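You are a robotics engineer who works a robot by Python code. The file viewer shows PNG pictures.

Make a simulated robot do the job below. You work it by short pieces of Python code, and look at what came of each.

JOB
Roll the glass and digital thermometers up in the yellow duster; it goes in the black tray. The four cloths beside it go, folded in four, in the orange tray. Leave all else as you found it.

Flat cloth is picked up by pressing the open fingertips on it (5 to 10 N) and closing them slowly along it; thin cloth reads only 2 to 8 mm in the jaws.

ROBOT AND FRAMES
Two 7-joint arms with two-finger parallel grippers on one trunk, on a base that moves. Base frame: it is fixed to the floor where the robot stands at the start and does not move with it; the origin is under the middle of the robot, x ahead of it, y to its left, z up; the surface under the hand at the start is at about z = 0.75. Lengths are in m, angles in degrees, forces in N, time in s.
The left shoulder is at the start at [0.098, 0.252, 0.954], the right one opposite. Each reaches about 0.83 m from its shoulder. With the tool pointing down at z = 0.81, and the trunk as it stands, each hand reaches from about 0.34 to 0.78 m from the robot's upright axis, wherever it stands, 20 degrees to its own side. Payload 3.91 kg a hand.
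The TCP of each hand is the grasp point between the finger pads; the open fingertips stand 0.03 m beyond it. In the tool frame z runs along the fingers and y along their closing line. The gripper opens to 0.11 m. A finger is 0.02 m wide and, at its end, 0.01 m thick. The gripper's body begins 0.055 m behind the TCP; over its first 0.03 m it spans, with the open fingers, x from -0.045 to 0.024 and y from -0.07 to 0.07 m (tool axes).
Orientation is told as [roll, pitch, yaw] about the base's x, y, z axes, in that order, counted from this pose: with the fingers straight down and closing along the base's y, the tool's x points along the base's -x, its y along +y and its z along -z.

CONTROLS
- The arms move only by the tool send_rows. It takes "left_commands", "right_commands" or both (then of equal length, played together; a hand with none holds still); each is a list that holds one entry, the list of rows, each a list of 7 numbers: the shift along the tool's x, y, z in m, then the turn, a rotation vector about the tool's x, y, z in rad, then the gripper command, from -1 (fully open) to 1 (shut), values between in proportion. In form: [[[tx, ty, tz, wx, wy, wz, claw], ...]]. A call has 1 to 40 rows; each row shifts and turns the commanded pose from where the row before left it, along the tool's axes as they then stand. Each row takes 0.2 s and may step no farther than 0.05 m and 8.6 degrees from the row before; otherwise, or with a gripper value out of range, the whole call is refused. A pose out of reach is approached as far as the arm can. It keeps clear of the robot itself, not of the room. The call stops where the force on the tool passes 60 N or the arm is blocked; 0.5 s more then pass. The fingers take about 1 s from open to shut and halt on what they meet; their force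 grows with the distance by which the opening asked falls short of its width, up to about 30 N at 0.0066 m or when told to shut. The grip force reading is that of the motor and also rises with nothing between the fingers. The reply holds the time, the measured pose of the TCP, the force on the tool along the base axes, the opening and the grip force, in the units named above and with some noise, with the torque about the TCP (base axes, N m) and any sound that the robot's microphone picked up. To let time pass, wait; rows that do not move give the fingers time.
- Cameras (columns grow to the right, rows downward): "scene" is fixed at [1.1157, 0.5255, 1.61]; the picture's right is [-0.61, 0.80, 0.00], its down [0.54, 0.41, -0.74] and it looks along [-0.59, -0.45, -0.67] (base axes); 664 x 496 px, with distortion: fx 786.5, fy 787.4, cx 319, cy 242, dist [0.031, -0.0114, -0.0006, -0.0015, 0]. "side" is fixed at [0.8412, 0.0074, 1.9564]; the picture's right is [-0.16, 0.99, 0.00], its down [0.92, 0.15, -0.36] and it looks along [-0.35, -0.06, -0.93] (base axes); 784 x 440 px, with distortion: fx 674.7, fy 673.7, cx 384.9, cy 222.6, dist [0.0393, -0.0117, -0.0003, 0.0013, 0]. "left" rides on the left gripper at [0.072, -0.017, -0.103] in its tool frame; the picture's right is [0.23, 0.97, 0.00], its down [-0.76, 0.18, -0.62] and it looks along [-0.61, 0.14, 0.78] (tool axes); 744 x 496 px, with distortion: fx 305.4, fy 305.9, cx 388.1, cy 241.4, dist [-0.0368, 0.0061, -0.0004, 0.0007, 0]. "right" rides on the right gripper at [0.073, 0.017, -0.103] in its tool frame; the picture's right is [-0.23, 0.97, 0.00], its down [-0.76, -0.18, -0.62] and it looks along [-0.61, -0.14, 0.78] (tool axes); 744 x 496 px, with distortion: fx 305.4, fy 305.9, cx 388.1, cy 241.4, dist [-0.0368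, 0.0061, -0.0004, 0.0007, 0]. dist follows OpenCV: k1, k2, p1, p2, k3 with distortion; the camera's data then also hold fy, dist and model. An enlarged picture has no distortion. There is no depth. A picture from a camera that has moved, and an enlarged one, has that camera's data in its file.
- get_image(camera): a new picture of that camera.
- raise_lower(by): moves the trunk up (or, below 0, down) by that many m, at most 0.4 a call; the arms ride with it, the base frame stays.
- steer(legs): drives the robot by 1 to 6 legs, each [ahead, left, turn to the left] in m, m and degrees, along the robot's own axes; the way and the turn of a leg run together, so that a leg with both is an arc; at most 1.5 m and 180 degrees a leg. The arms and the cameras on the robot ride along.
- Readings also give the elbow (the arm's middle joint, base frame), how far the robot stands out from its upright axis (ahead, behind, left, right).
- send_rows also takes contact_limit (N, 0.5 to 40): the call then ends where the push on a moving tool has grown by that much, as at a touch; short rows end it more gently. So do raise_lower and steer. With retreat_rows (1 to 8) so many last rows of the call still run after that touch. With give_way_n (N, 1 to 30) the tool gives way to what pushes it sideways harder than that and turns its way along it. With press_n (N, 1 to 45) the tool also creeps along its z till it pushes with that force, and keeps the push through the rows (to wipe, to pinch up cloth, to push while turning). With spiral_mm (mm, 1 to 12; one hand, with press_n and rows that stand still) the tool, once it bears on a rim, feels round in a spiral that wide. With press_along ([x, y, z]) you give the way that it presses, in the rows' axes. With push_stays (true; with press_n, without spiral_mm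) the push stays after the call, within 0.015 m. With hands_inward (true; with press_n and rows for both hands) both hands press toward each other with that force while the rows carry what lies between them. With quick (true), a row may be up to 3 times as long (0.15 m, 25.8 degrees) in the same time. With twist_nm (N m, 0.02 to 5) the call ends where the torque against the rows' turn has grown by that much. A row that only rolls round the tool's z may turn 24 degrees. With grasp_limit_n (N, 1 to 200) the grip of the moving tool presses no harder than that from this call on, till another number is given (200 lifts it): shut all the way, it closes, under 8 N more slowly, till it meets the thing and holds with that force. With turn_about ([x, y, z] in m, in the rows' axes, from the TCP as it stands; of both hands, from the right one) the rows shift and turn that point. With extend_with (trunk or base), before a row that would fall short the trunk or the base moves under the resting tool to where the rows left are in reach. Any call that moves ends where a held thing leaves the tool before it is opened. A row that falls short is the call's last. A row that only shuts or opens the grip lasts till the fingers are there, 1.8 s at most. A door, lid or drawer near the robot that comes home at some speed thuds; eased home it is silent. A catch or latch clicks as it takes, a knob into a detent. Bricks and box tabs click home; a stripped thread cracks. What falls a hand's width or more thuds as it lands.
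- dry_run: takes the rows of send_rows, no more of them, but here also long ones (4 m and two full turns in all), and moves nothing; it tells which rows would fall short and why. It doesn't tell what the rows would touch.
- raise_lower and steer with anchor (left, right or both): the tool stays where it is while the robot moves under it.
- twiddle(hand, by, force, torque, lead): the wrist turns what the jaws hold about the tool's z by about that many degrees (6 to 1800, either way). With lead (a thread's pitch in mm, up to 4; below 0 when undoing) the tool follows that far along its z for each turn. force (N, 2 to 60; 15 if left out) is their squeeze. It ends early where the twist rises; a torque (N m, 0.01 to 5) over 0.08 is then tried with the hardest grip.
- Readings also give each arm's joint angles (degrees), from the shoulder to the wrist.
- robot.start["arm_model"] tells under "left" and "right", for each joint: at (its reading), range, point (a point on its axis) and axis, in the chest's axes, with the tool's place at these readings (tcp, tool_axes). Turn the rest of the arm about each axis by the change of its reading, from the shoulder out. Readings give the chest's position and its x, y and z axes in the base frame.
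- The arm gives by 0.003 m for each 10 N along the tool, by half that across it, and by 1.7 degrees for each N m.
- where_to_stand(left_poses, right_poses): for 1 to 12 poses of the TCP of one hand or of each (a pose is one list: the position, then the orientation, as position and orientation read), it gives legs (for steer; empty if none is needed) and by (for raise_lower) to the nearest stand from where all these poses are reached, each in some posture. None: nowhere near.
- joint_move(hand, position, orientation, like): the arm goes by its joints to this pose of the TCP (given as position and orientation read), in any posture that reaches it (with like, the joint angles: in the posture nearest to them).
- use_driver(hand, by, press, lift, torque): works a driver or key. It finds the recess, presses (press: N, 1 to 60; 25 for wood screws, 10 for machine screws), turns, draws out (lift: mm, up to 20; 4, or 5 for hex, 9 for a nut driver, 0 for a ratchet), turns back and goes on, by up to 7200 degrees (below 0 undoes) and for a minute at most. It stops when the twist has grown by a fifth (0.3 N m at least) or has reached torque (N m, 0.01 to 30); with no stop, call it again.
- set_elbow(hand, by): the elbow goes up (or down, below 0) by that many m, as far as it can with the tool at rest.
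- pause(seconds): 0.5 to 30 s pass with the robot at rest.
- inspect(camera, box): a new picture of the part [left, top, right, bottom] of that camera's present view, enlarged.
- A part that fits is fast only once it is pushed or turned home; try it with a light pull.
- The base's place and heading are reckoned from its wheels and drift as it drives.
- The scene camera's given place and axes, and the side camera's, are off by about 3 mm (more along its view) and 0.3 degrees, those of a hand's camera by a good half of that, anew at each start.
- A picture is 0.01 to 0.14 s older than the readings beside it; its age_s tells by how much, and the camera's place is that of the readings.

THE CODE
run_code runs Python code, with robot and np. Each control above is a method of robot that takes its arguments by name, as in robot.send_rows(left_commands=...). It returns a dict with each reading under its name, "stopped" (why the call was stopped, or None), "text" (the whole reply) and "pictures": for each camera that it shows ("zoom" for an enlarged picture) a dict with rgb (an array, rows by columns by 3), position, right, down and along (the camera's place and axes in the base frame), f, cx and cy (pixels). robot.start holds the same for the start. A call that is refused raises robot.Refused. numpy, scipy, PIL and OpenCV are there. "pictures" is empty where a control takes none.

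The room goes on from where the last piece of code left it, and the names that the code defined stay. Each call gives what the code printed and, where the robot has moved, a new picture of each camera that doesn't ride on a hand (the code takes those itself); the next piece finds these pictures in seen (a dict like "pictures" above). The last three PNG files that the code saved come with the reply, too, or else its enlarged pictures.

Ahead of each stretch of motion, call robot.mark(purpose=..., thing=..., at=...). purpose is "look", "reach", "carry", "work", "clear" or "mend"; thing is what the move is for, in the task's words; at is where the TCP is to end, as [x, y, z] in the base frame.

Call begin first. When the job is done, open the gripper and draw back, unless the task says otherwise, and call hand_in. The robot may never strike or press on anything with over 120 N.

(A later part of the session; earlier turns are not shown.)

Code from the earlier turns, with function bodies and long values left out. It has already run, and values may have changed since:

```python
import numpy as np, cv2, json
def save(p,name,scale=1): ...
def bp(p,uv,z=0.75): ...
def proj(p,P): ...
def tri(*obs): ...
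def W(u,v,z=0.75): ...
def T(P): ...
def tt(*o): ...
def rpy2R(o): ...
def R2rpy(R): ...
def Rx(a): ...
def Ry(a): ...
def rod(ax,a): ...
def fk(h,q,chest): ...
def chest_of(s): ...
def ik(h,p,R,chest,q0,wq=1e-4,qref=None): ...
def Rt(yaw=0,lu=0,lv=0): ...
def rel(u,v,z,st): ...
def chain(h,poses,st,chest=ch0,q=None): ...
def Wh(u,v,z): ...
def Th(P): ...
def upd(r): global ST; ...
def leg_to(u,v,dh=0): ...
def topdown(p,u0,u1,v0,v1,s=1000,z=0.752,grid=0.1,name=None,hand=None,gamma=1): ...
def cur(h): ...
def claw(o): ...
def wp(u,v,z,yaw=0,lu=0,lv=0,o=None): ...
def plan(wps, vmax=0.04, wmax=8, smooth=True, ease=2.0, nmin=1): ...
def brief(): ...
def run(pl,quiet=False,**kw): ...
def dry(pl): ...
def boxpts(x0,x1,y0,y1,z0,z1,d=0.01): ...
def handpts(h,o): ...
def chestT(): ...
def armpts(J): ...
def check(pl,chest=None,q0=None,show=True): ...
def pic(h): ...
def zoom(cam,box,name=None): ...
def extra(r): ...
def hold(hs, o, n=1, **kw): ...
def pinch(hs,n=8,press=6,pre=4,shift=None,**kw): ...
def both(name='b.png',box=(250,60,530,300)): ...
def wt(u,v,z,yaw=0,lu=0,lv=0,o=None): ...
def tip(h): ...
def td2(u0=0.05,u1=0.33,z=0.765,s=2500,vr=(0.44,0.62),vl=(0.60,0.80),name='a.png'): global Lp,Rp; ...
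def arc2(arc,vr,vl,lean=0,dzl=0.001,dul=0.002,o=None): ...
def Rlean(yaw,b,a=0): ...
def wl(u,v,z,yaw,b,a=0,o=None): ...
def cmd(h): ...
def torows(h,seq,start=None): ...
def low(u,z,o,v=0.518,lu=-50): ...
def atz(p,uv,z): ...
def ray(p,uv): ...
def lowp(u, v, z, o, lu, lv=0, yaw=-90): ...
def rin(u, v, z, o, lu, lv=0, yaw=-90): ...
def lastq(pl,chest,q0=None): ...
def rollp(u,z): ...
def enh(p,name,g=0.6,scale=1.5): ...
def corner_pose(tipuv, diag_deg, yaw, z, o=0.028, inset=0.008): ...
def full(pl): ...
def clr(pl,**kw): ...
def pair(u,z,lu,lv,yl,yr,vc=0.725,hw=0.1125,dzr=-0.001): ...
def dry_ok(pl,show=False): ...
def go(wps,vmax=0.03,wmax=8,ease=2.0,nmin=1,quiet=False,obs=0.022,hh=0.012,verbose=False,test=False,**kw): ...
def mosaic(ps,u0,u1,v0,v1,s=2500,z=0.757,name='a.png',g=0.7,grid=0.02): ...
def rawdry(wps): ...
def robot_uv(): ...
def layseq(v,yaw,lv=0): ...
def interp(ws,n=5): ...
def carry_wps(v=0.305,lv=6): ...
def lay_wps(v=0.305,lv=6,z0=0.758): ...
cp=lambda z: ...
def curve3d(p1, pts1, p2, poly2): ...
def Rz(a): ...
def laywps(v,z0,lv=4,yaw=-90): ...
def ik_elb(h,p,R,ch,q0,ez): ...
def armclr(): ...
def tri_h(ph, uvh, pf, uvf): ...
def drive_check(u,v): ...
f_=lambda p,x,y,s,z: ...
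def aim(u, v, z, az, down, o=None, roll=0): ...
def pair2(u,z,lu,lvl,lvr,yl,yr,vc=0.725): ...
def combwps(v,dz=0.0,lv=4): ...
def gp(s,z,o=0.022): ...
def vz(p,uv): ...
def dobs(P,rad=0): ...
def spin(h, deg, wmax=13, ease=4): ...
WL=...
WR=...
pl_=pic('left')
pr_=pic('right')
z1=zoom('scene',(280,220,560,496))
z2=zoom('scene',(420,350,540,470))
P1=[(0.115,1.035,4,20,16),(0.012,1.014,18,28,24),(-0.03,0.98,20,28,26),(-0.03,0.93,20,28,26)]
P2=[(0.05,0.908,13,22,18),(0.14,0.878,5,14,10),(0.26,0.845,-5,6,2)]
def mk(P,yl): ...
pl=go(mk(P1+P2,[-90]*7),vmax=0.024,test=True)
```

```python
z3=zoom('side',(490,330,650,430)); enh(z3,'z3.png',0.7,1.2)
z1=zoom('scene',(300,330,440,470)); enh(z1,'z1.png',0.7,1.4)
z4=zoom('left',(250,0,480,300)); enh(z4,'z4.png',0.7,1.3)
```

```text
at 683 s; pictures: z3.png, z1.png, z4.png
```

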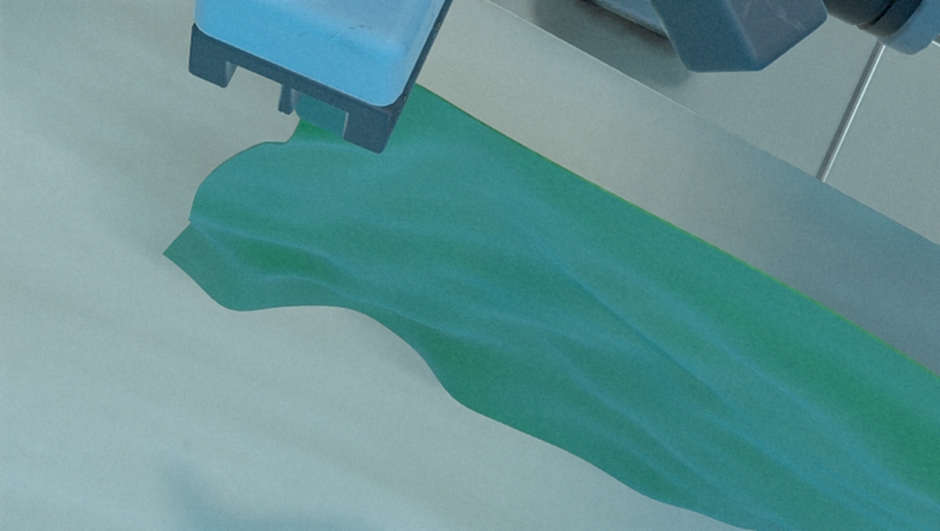

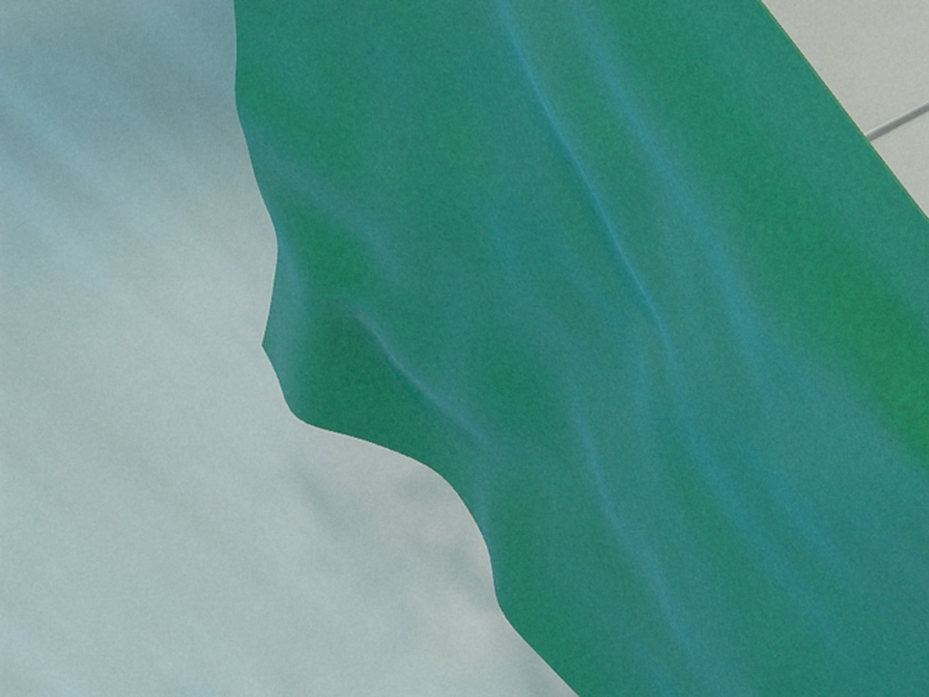

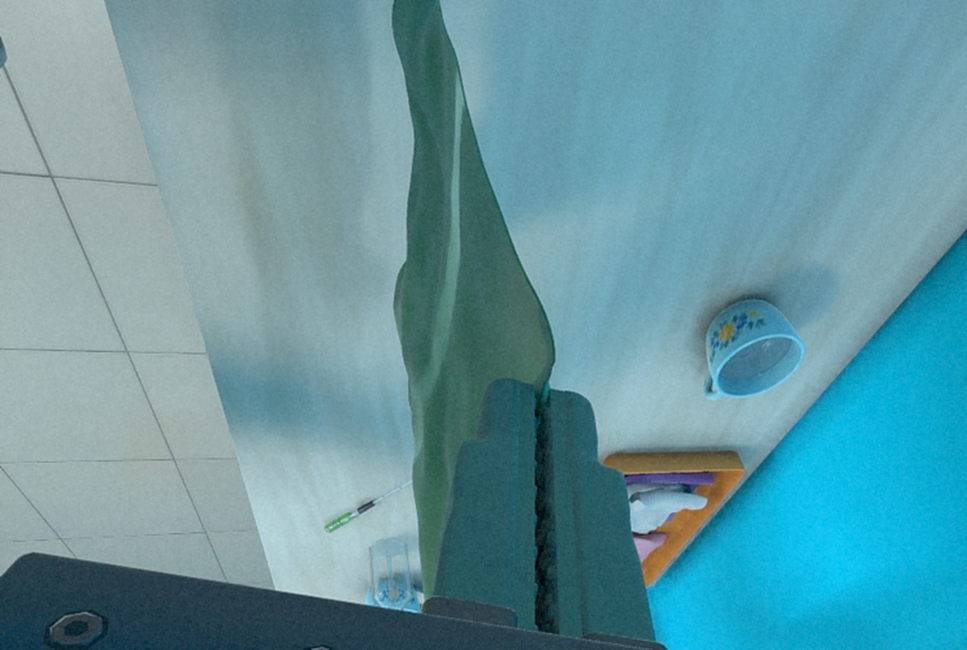

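```python
for a,b in (((163,253),(262,345)),((235,311),(303,421)),((460,402),(500,605))):
    X=tri((z3,(a[0]/1.2,a[1]/1.2)),(z1,(b[0]/1.4,b[1]/1.4))); print(T(X[0]).round(3),X[1])
```

```text
[0.148 0.606 0.828] [0.0001, 0.0001]
[0.153 0.632 0.832] [0.0003, 0.0003]
[0.145 0.702 0.84 ] [0.0001, 0.0001]
at 683 s; pictures: none, as the robot has not moved
```

```python
P1=[(0.10,1.04,2,22,17),(0.005,1.022,17,28,24),(-0.034,0.99,20,28,26),(-0.034,0.93,20,28,26)]
pl=go(mk(P1,[-90]*4),vmax=0.017,test=True)
if dry_ok(pl):
    r=go(mk(P1,[-90]*4),vmax=0.017)
    z3=zoom('side',(520,260,784,440)); enh(z3,'z3.png',0.7,1.2)
    pl_=pic('left'); pr_=pic('right'); enh(pl_,'pl.png',0.7,1.3); enh(pr_,'pr.png',0.8,1.3)
```

```text
left hand {} arm {} zmin 0.922 ikerr 0.0000 qmin [ 133.   34.  -64.   94.  110. -103.  -21.] qmax [150.  49. -61. 126. 139. -85.   2.]
right hand {} arm {} zmin 0.921 ikerr 0.0000 qmin [144.  32. -77.  92. -64.  81. -23.] qmax [159.  50. -73. 125. -37. 101.  -3.]
hand-hand 0.149

dry 16 every row is in reach

rows 16 t 686.3
L uvz [-0.0255  0.847   0.9554] rpy [-22.3 -25.9 -79.3] F [-0.1, -0.7, 1.6] open 0.002 grip 30.0 q [133  49 -63 126 133 -86   1] elb [-0.04  1.21  0.99]
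R uvz [-0.0247  0.6056  0.9545] rpy [ -22.2   24.2 -100. ] F [-0.4, 0.8, -0.3] open 0.0017 grip 29.7 q [142  49 -75 125 -44  82  -3] elb [-0.04  0.24  1.02]
at 687 s; pictures: scene, side, z3.png, pl.png, pr.png
```

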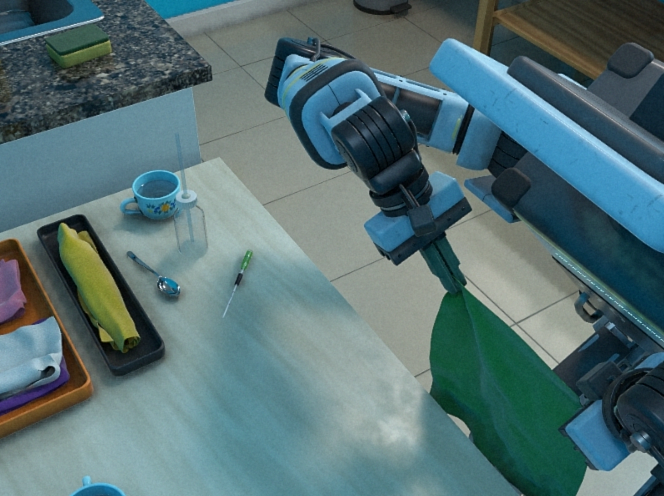

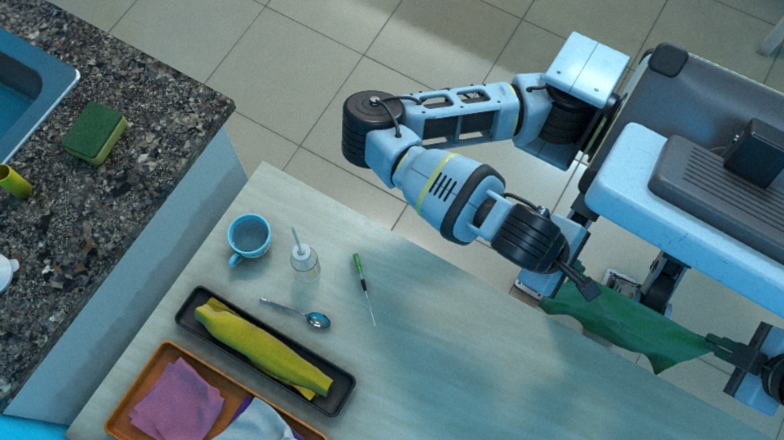

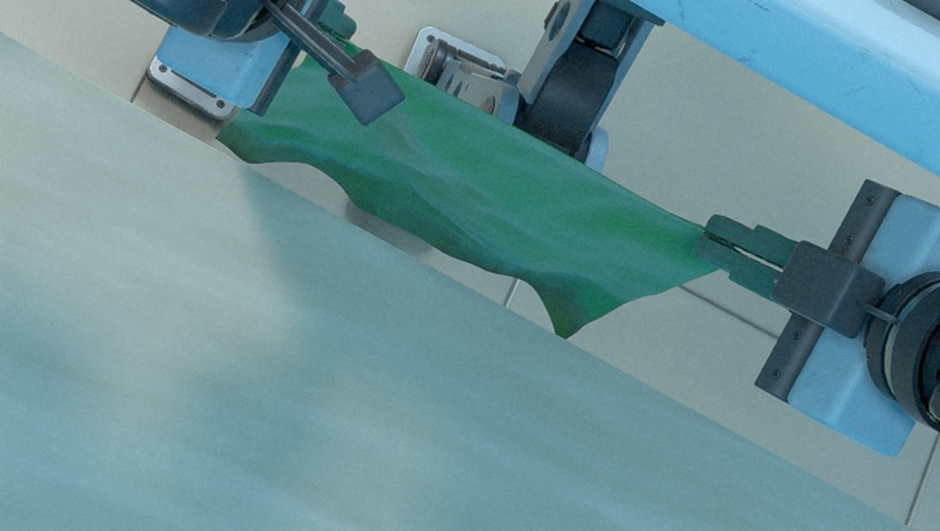

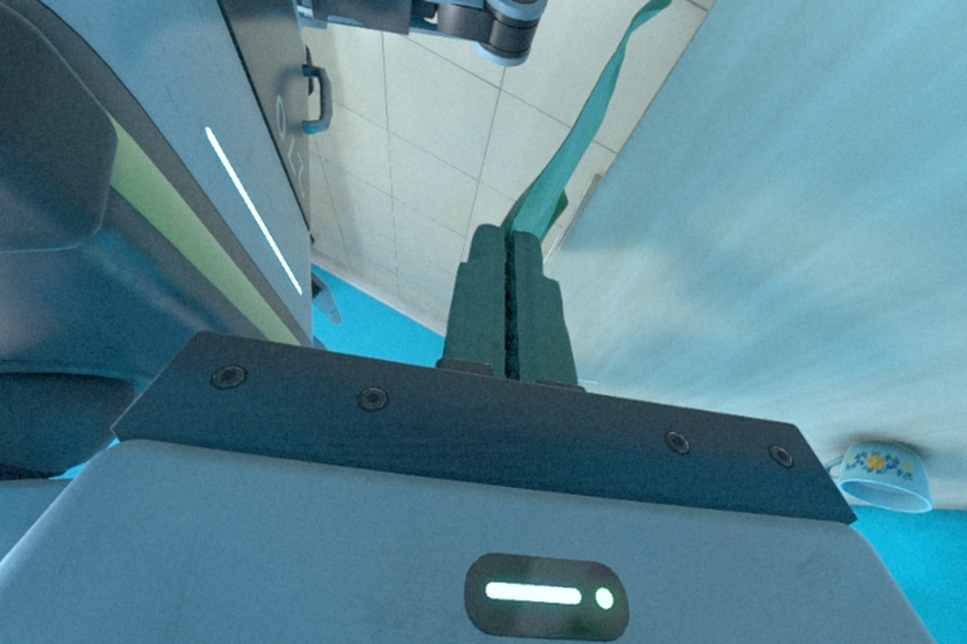

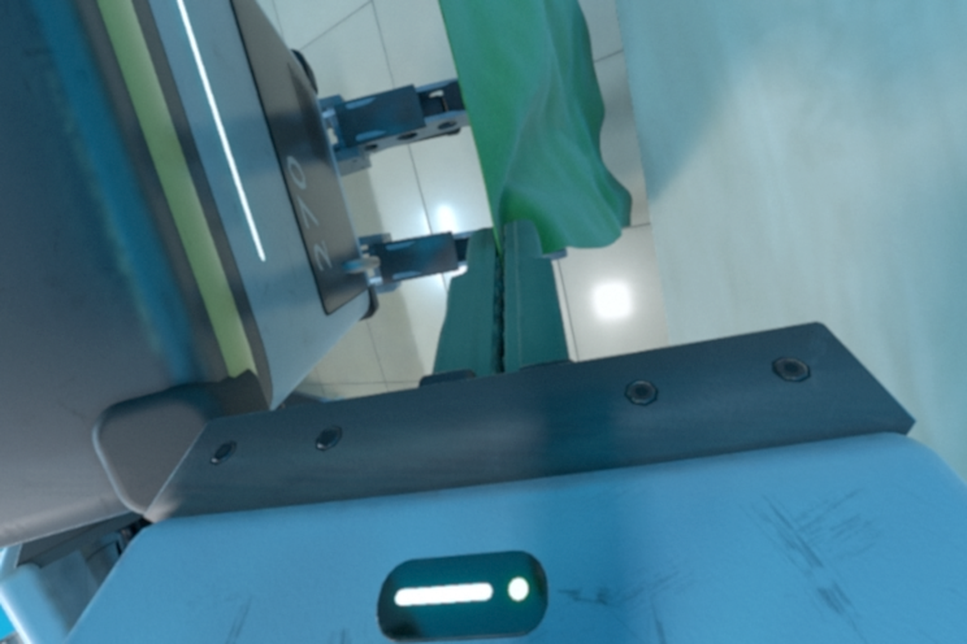

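```python
r=go(mk(P2,[-90,-90,-90]),vmax=0.022)
Lp=pic('left'); Rp=pic('right'); enh(Lp,'pl.png',0.7,1.3); enh(Rp,'pr.png',0.8,1.3)
z3=zoom('side',(440,300,740,440)); enh(z3,'z3.png',0.7,1.2)
```

```text
rows 16 t 692.2
L uvz [0.2571 0.8337 0.8728] rpy [  4.6  -6.3 -91. ] F [0.7, 0.4, 0.4] open 0.002 grip 30.3 q [134  23 -81  77  93 -95 -36] elb [0.04 1.08 0.99]
R uvz [0.2575 0.6158 0.874 ] rpy [  4.9   2.2 -89.8] F [-0.8, -0.2, -0.3] open 0.0017 grip 30.2 q [141  22 -91  76 -82  92 -36] elb [0.04 0.38 1.02]
at 692 s; pictures: scene, side, pl.png, pr.png, z3.png
```

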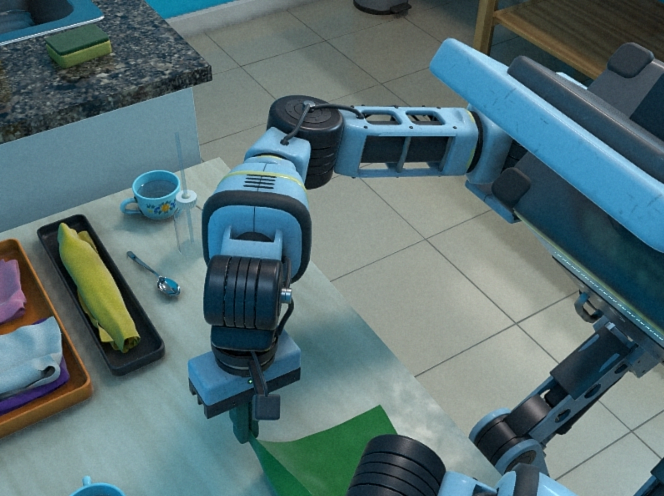

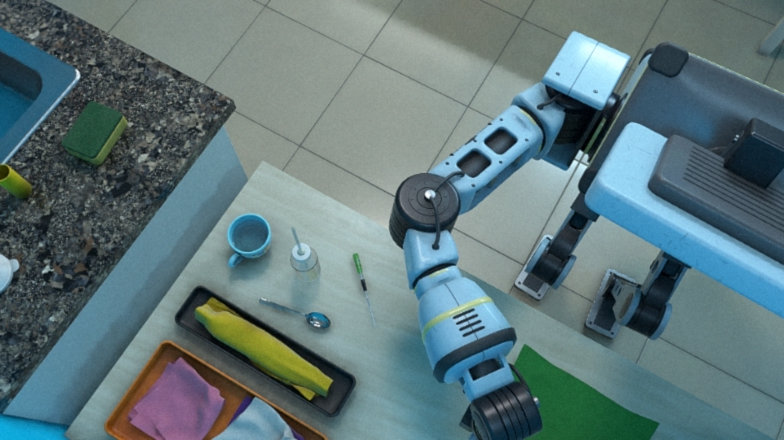

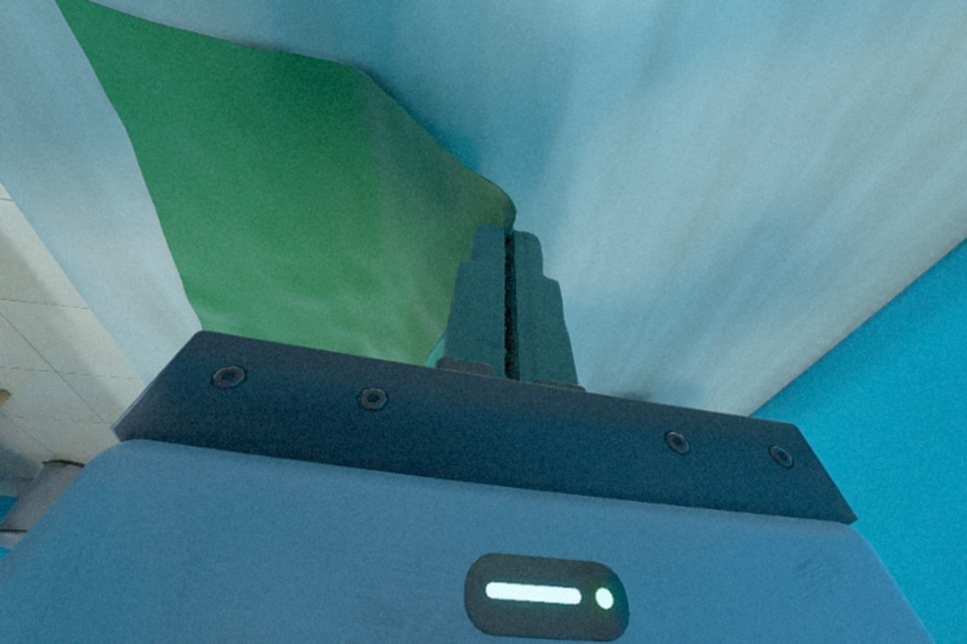

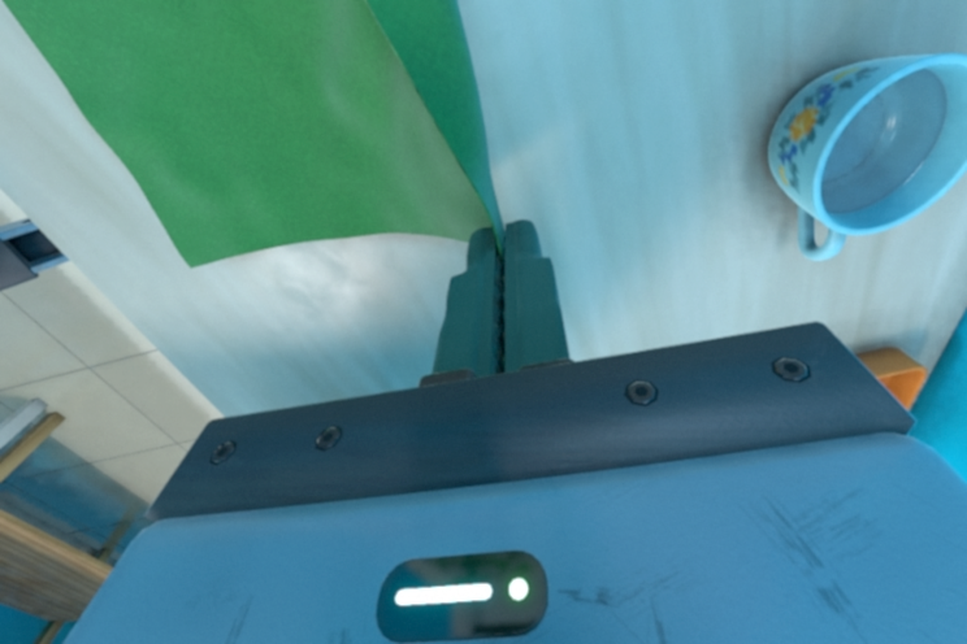

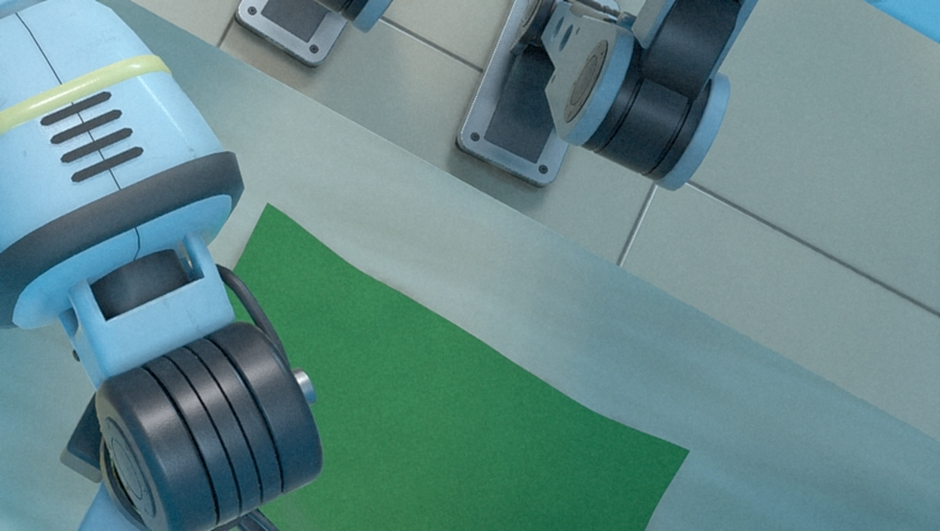

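```python
print('R corner (right cam)',f_(Rp,191,267,1.3,0.757))
print('side', f_(z3,268,203,1.2,0.7555), f_(z3,689,451,1.2,0.7555))
print('L corner (left cam approx)',f_(Lp,55,0,1.3,0.757), f_(Lp,128,130,1.3,0.757))
mosaic([Rp,Lp],0.02,0.30,0.57,0.90,s=1800)
```

```text
R corner (right cam) [0.0682 0.6141 0.757 ]
side [0.0677 0.6106 0.7555] [0.0775 0.8655 0.7555]
L corner (left cam approx) [0.0675 0.8587 0.757 ] [0.0749 0.8068 0.757 ]
at 692 s; pictures: a.png
```

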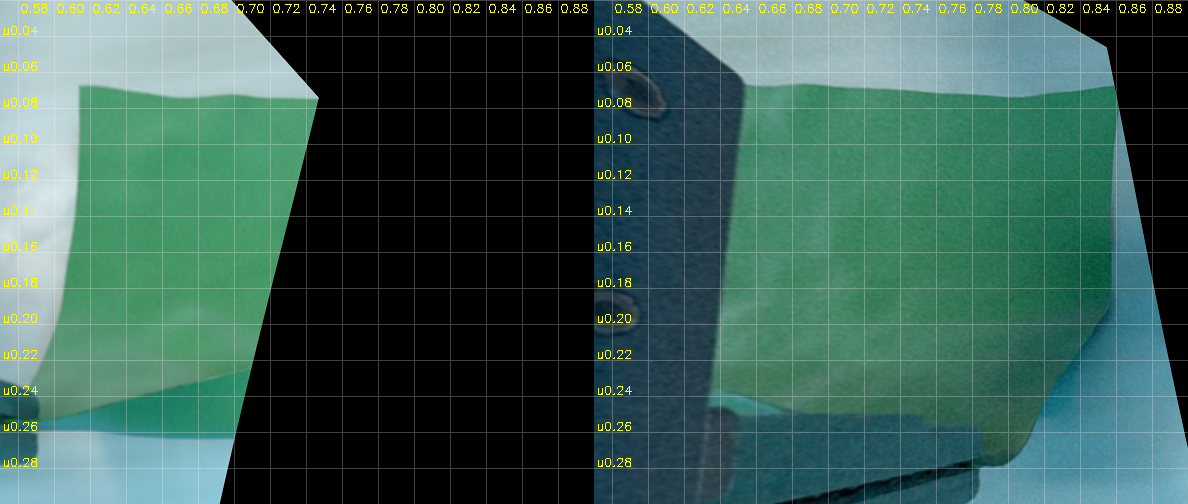

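```python
WL=[wt(0.212,0.834,0.838,-104,-11,9),wt(0.152,0.835,0.820,-121,-17,12),wt(0.106,0.836,0.797,-135,-20,15)]
WR=[wt(0.213,0.618,0.837,-90,-14,-3),wt(0.154,0.619,0.819,-90,-24,-4),wt(0.109,0.620,0.796,-90,-31,-5)]
WL2=[wt(0.091,0.836,0.781,-135,-20,15),wt(0.085,0.836,0.764,-135,-20,15)]
WR2=[wt(0.094,0.620,0.781,-90,-32,-5),wt(0.088,0.620,0.764,-90,-32,-5)]
pl=go({'left':WL+WL2,'right':WR+WR2},vmax=0.016,test=True)
```

```text
left hand {} arm {} zmin 0.759 ikerr 0.0000 qmin [124.  24. -84.  79.  71. -94. -51.] qmax [134.  47. -79. 136.  92. -79. -37.]
right hand {} arm {} zmin 0.758 ikerr 0.0000 qmin [ 136.   22.  -99.   78. -122.   82.  -35.] qmax [142.  37. -91. 140. -83.  91.  15.]
hand-hand 0.092

dry 16 every row is in reach
at 692 s; pictures: scene, side
```

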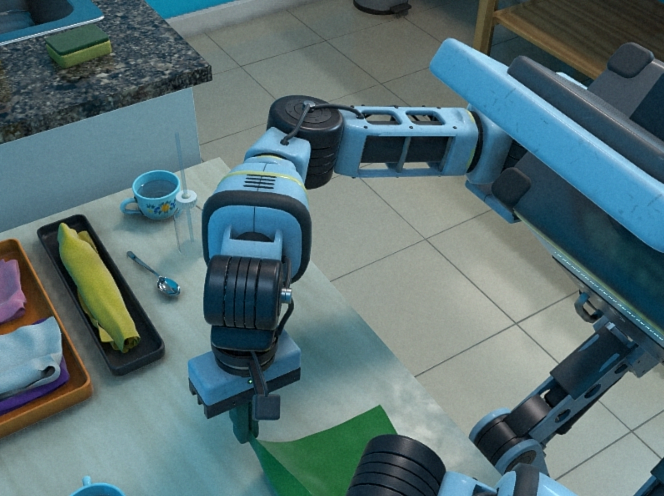

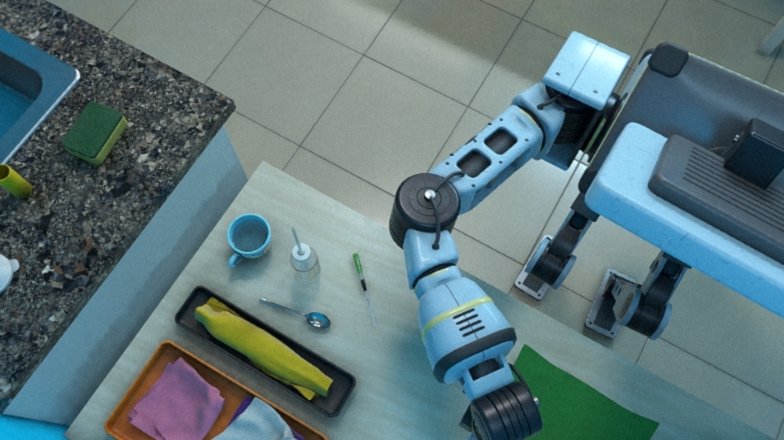

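```python
robot.mark(purpose='work',thing='green cloth',at=list(map(float,Wh(0.087,0.727,0.765))))
r=go({'left':WL,'right':WR},vmax=0.016)
Lp=pic('left'); Rp=pic('right'); enh(Lp,'pl.png',0.7,1.3); enh(Rp,'pr.png',0.8,1.3)
z3=zoom('side',(440,300,740,440)); enh(z3,'z3.png',0.7,1.2)
```

```text
rows 13 t 695.2
L uvz [0.0962 0.8431 0.8245] rpy [  24.6    4.2 -136.5] F [1.6, 0.0, 0.2] open 0.002 grip 30.2 q [127  46 -81 131  77 -80 -51] elb [-0.02  1.19  0.96]
R uvz [0.0935 0.6177 0.8215] rpy [ 30.8   4.1 -87.6] F [-0.5, -0.1, -0.3] open 0.0017 grip 30.6 q [ 142   37  -98  135 -113   83   10] elb [0.   0.3  1.02]
at 695 s; pictures: scene, side, pl.png, pr.png, z3.png
```

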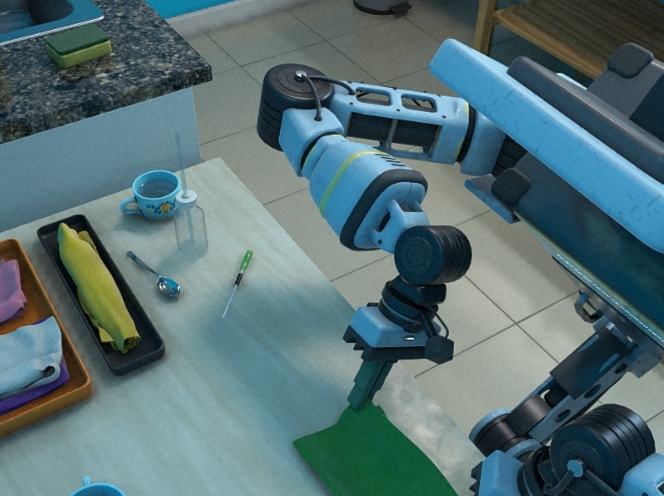

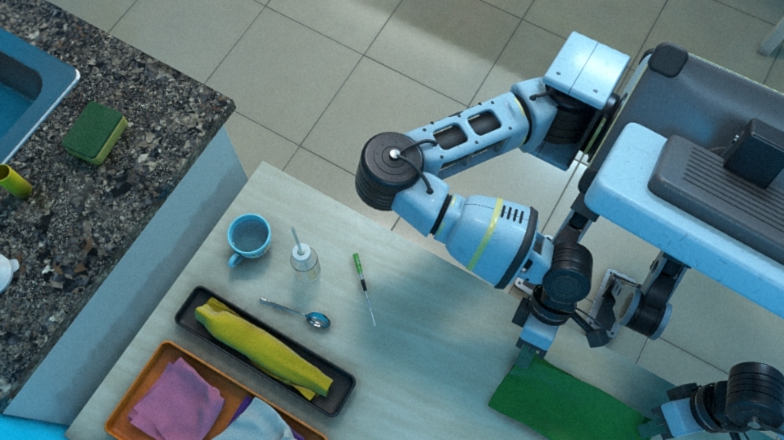

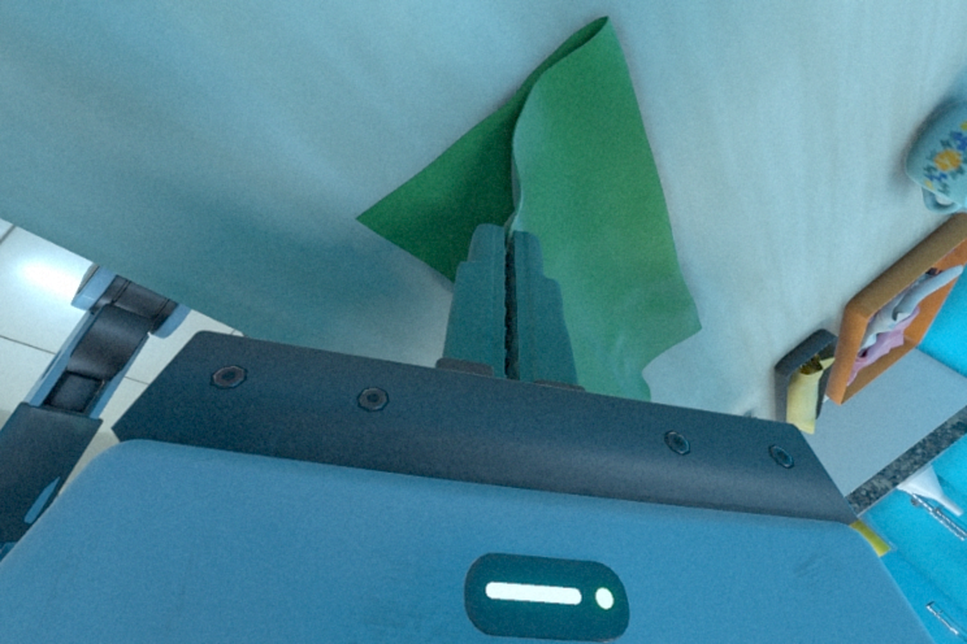

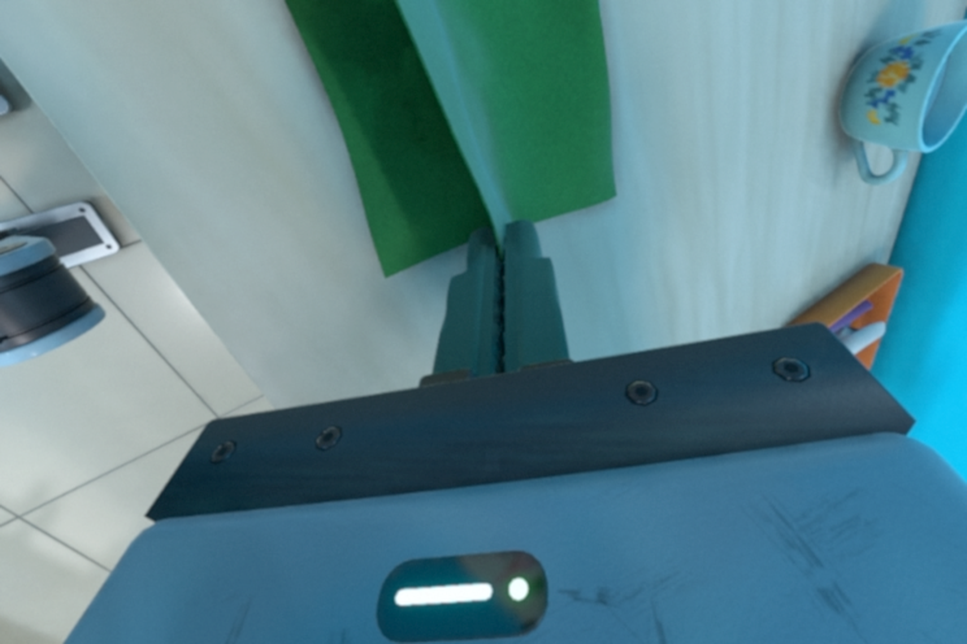

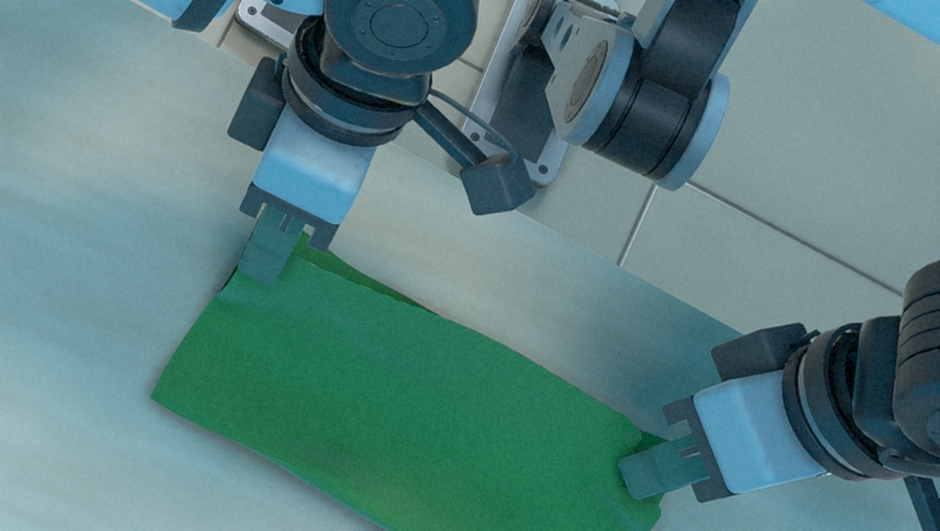

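```python
print('R corner',f_(Rp,386,277,1.3,0.757),'R fold',f_(Rp,615,196,1.3,0.76))
print('L corner',f_(Lp,356,218,1.3,0.757),'L fold',f_(Lp,608,17,1.3,0.76), 'R fold by L',f_(Lp,702,329,1.3,0.76))
zl=zoom('left',(320,100,480,260)); enh(zl,'zl.png',0.7,1.3)
zs=zoom('side',(610,385,700,440)); enh(zs,'zs.png',0.7,1.2)
zs2=zoom('scene',(320,370,420,450)); enh(zs2,'zs2.png',0.7,1.3)
```

```text
R corner [0.0679 0.6137 0.757 ] R fold [0.1952 0.6049 0.76  ]
L corner [0.0685 0.8661 0.757 ] L fold [0.1962 0.8581 0.76  ] R fold by L [0.1926 0.5954 0.76  ]
at 695 s; pictures: zl.png, zs.png, zs2.png
```

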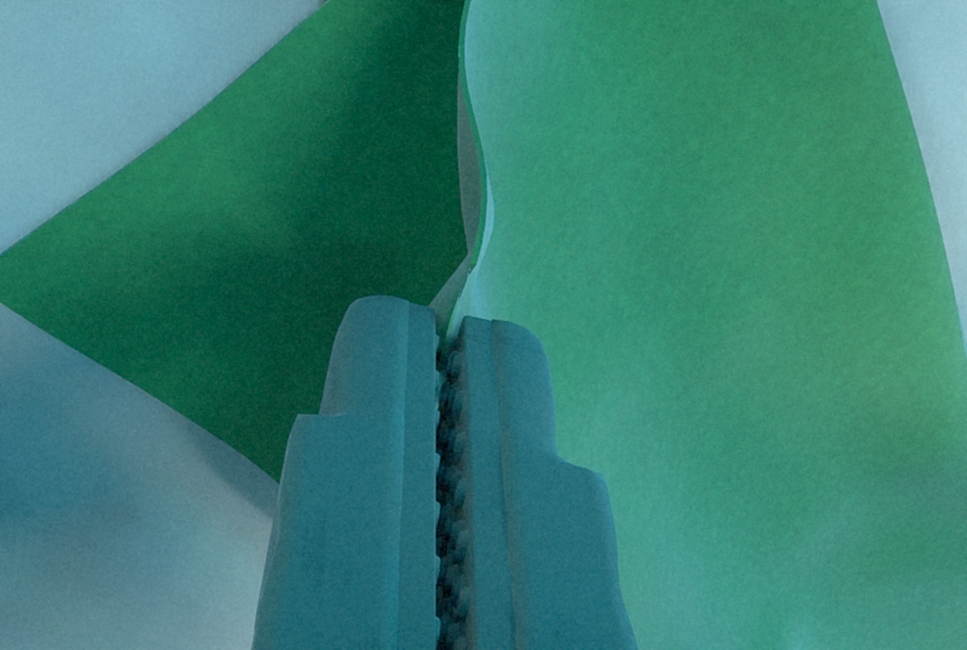

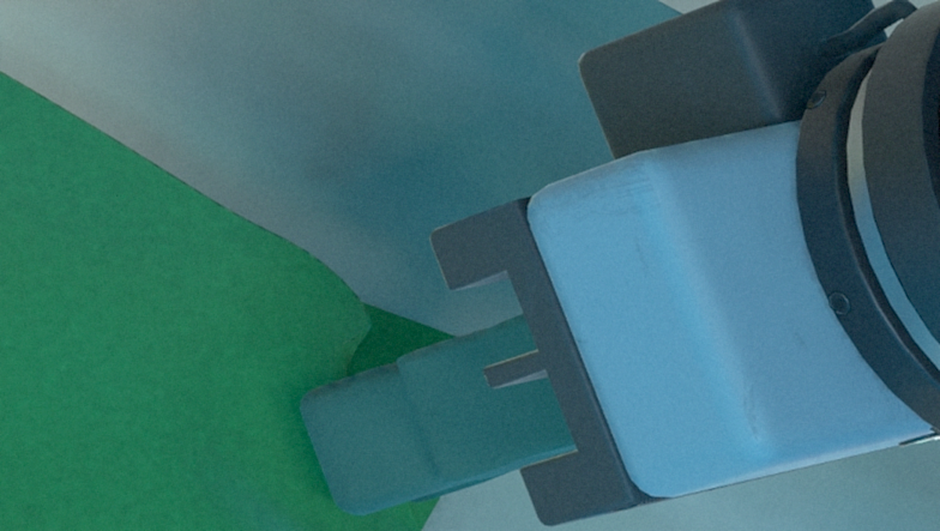

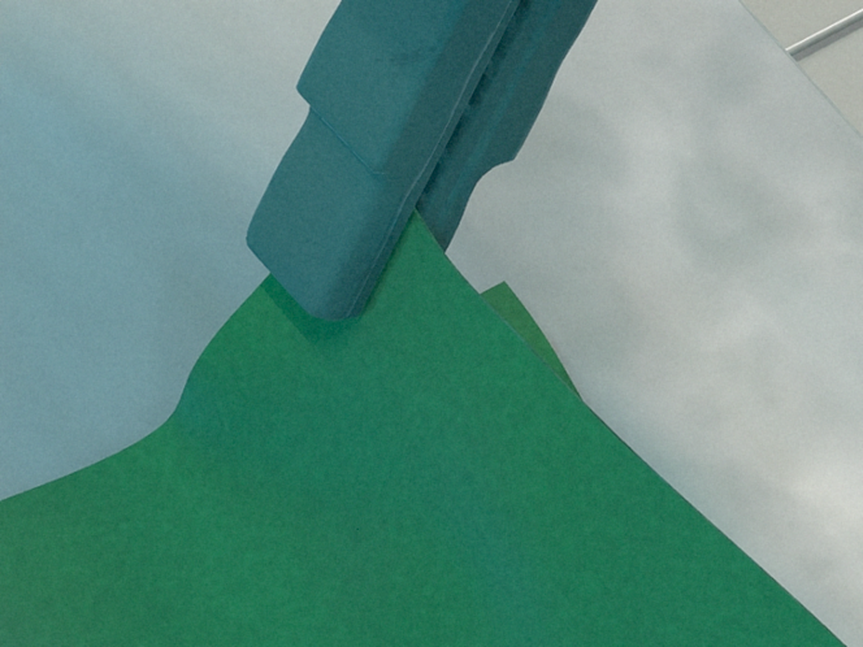

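```python
WL2=[wt(0.092,0.838,0.781,-135,-20,15),wt(0.085,0.839,0.764,-135,-20,15)]
WR2=[wt(0.094,0.621,0.781,-90,-32,-5),wt(0.088,0.6215,0.764,-90,-32,-5)]
r=go({'left':WL2,'right':WR2},vmax=0.011)
Lp=pic('left'); Rp=pic('right'); enh(Lp,'pl.png',0.7,1.3); enh(Rp,'pr.png',0.8,1.3)
z3=zoom('side',(470,320,700,440)); enh(z3,'z3.png',0.7,1.2)
```

```text
rows 6 t 697.0
L uvz [0.0749 0.8471 0.7916] rpy [  24.6    4.2 -136.8] F [1.5, -0.3, 0.2] open 0.002 grip 30.6 q [124  48 -84 136  70 -78 -48] elb [-0.03  1.2   0.94]
R uvz [0.0728 0.6185 0.7893] rpy [ 32.3   4.1 -87.2] F [-0.6, 0.2, -0.2] open 0.0017 grip 30.2 q [ 138   36 -102  140 -122   84   16] elb [0.01 0.3  1.  ]
at 697 s; pictures: scene, side, pl.png, pr.png, z3.png
```

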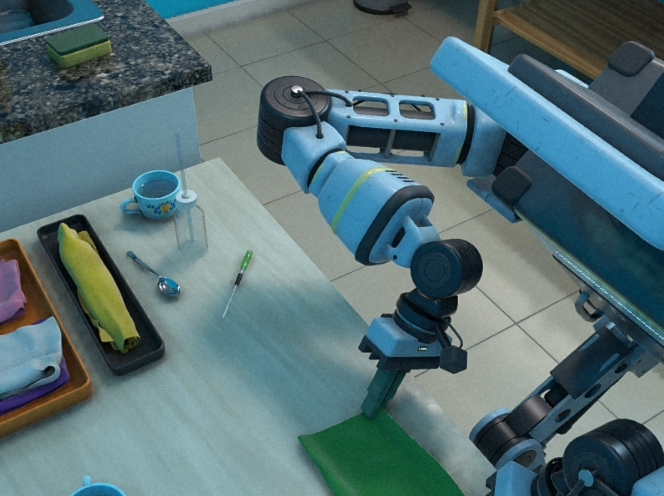

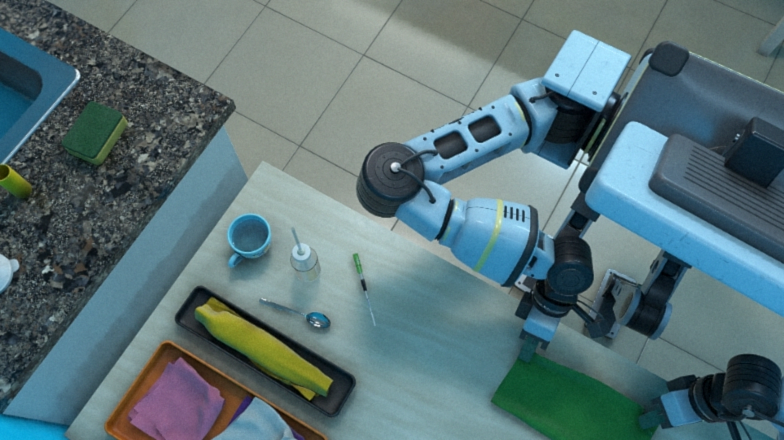

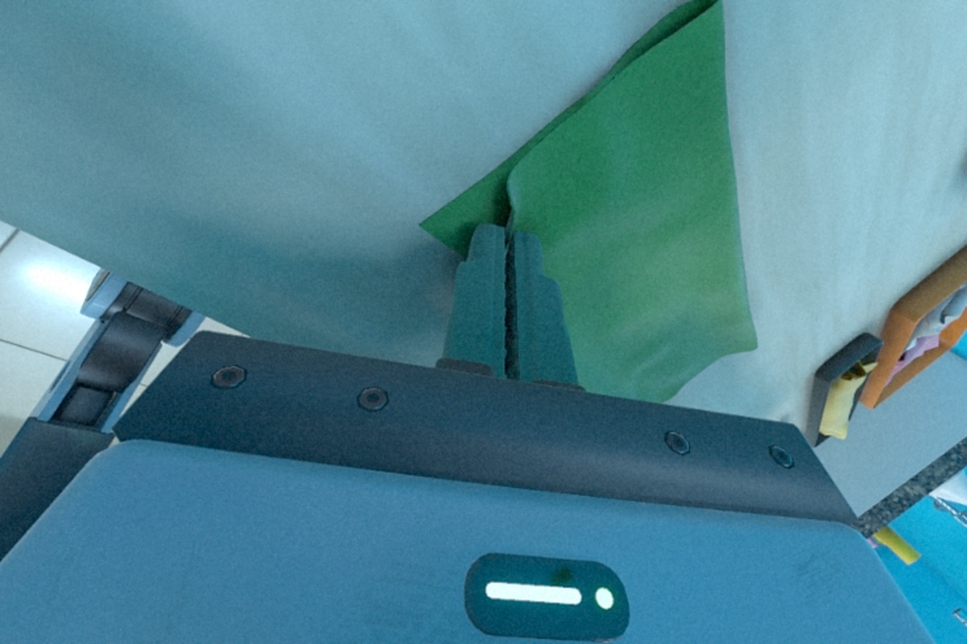

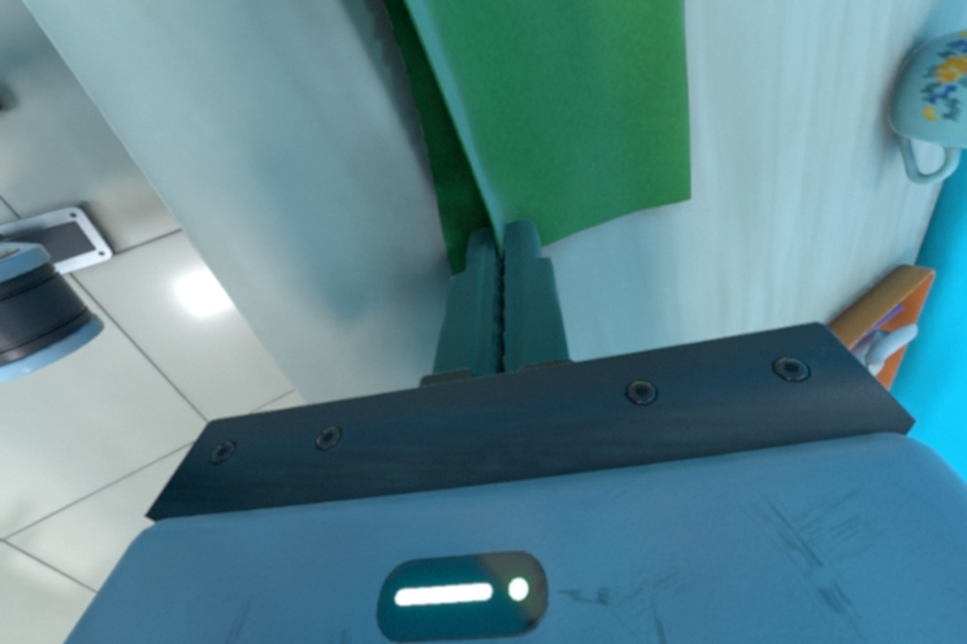

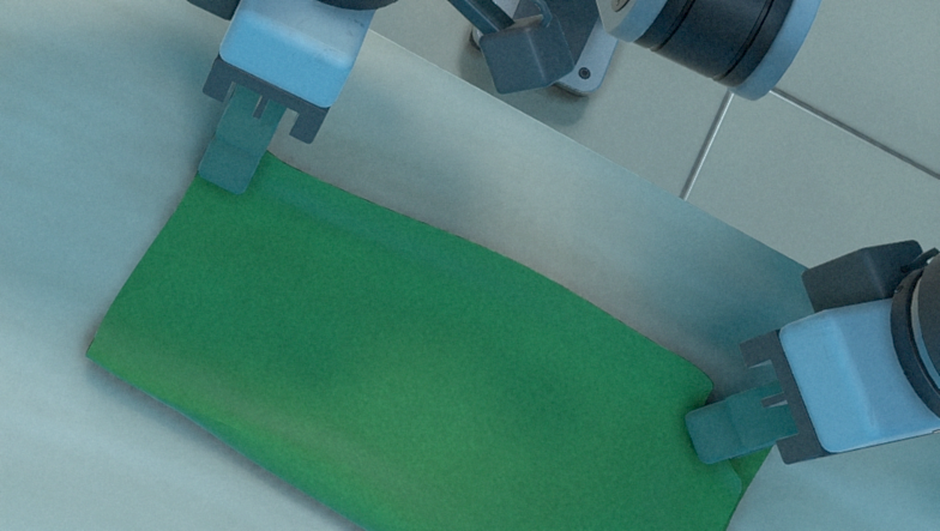

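```python
d=np.array([-0.7071,0.7071]); L0=np.array([0.085,0.839]); R0=np.array([0.088,0.6215])
def Lw(s,z,o,lu=-20,lv=15): p=L0+s*d; return wt(p[0],p[1],z,-135,lu,lv,o)
def Rw(s,z,o,lu): return wt(R0[0]-s,R0[1],z,-90,lu,-5,o)
a={'left':[Lw(0.008,0.7655,0.016)],'right':[Rw(0.006,0.767,0.016,-29)]}
b={'left':[Lw(0.026,0.768,0.016,-17,14),Lw(0.043,0.785,0.016,-13,12),Lw(0.05,0.82,0.016,-8,10)],
   'right':[Rw(0.026,0.770,0.016,-22),Rw(0.043,0.785,0.016,-14),Rw(0.047,0.82,0.016,-8)]}
go({h:a[h]+b[h] for h in a},vmax=0.012,test=True)
robot.mark(purpose='clear',thing='green cloth',at=list(map(float,Wh(0.045,0.74,0.82))))
r=go(a,ease=0,nmin=3,quiet=True)
r=go(b,vmax=0.012,ease=1.0)
Lp=pic('left'); Rp=pic('right'); enh(Lp,'pl.png',0.7,1.3); enh(Rp,'pr.png',0.8,1.3)
z3=zoom('side',(470,320,700,440)); enh(z3,'z3.png',0.7,1.2)
```

```text
left hand {} arm {} zmin 0.758 ikerr 0.0000 qmin [124.  48. -84. 134.  71. -88. -51.] qmax [132.  52. -79. 138.  95. -78. -48.]
right hand {} arm {} zmin 0.758 ikerr 0.0000 qmin [ 138.   36. -101.  131. -120.   82.    4.] qmax [143.  37. -89. 139. -83.  85.  16.]
hand-hand 0.109

dry 10 every row is in reach

rows 8 t 700.3
L uvz [0.0451 0.8799 0.8496] rpy [  12.8   -1.2 -136. ] F [1.1, 0.4, 0.2] open 0.0157 grip 0.0 q [133  50 -79 134  96 -88 -51] elb [-0.04  1.21  0.98]
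R uvz [0.0368 0.6186 0.8491] rpy [  7.9   4.9 -89.6] F [-0.8, -0.2, -0.6] open 0.0157 grip 0.0 q [144  37 -89 131 -82  85   4] elb [0.   0.29 1.03]
at 700 s; pictures: scene, side, pl.png, pr.png, z3.png
```

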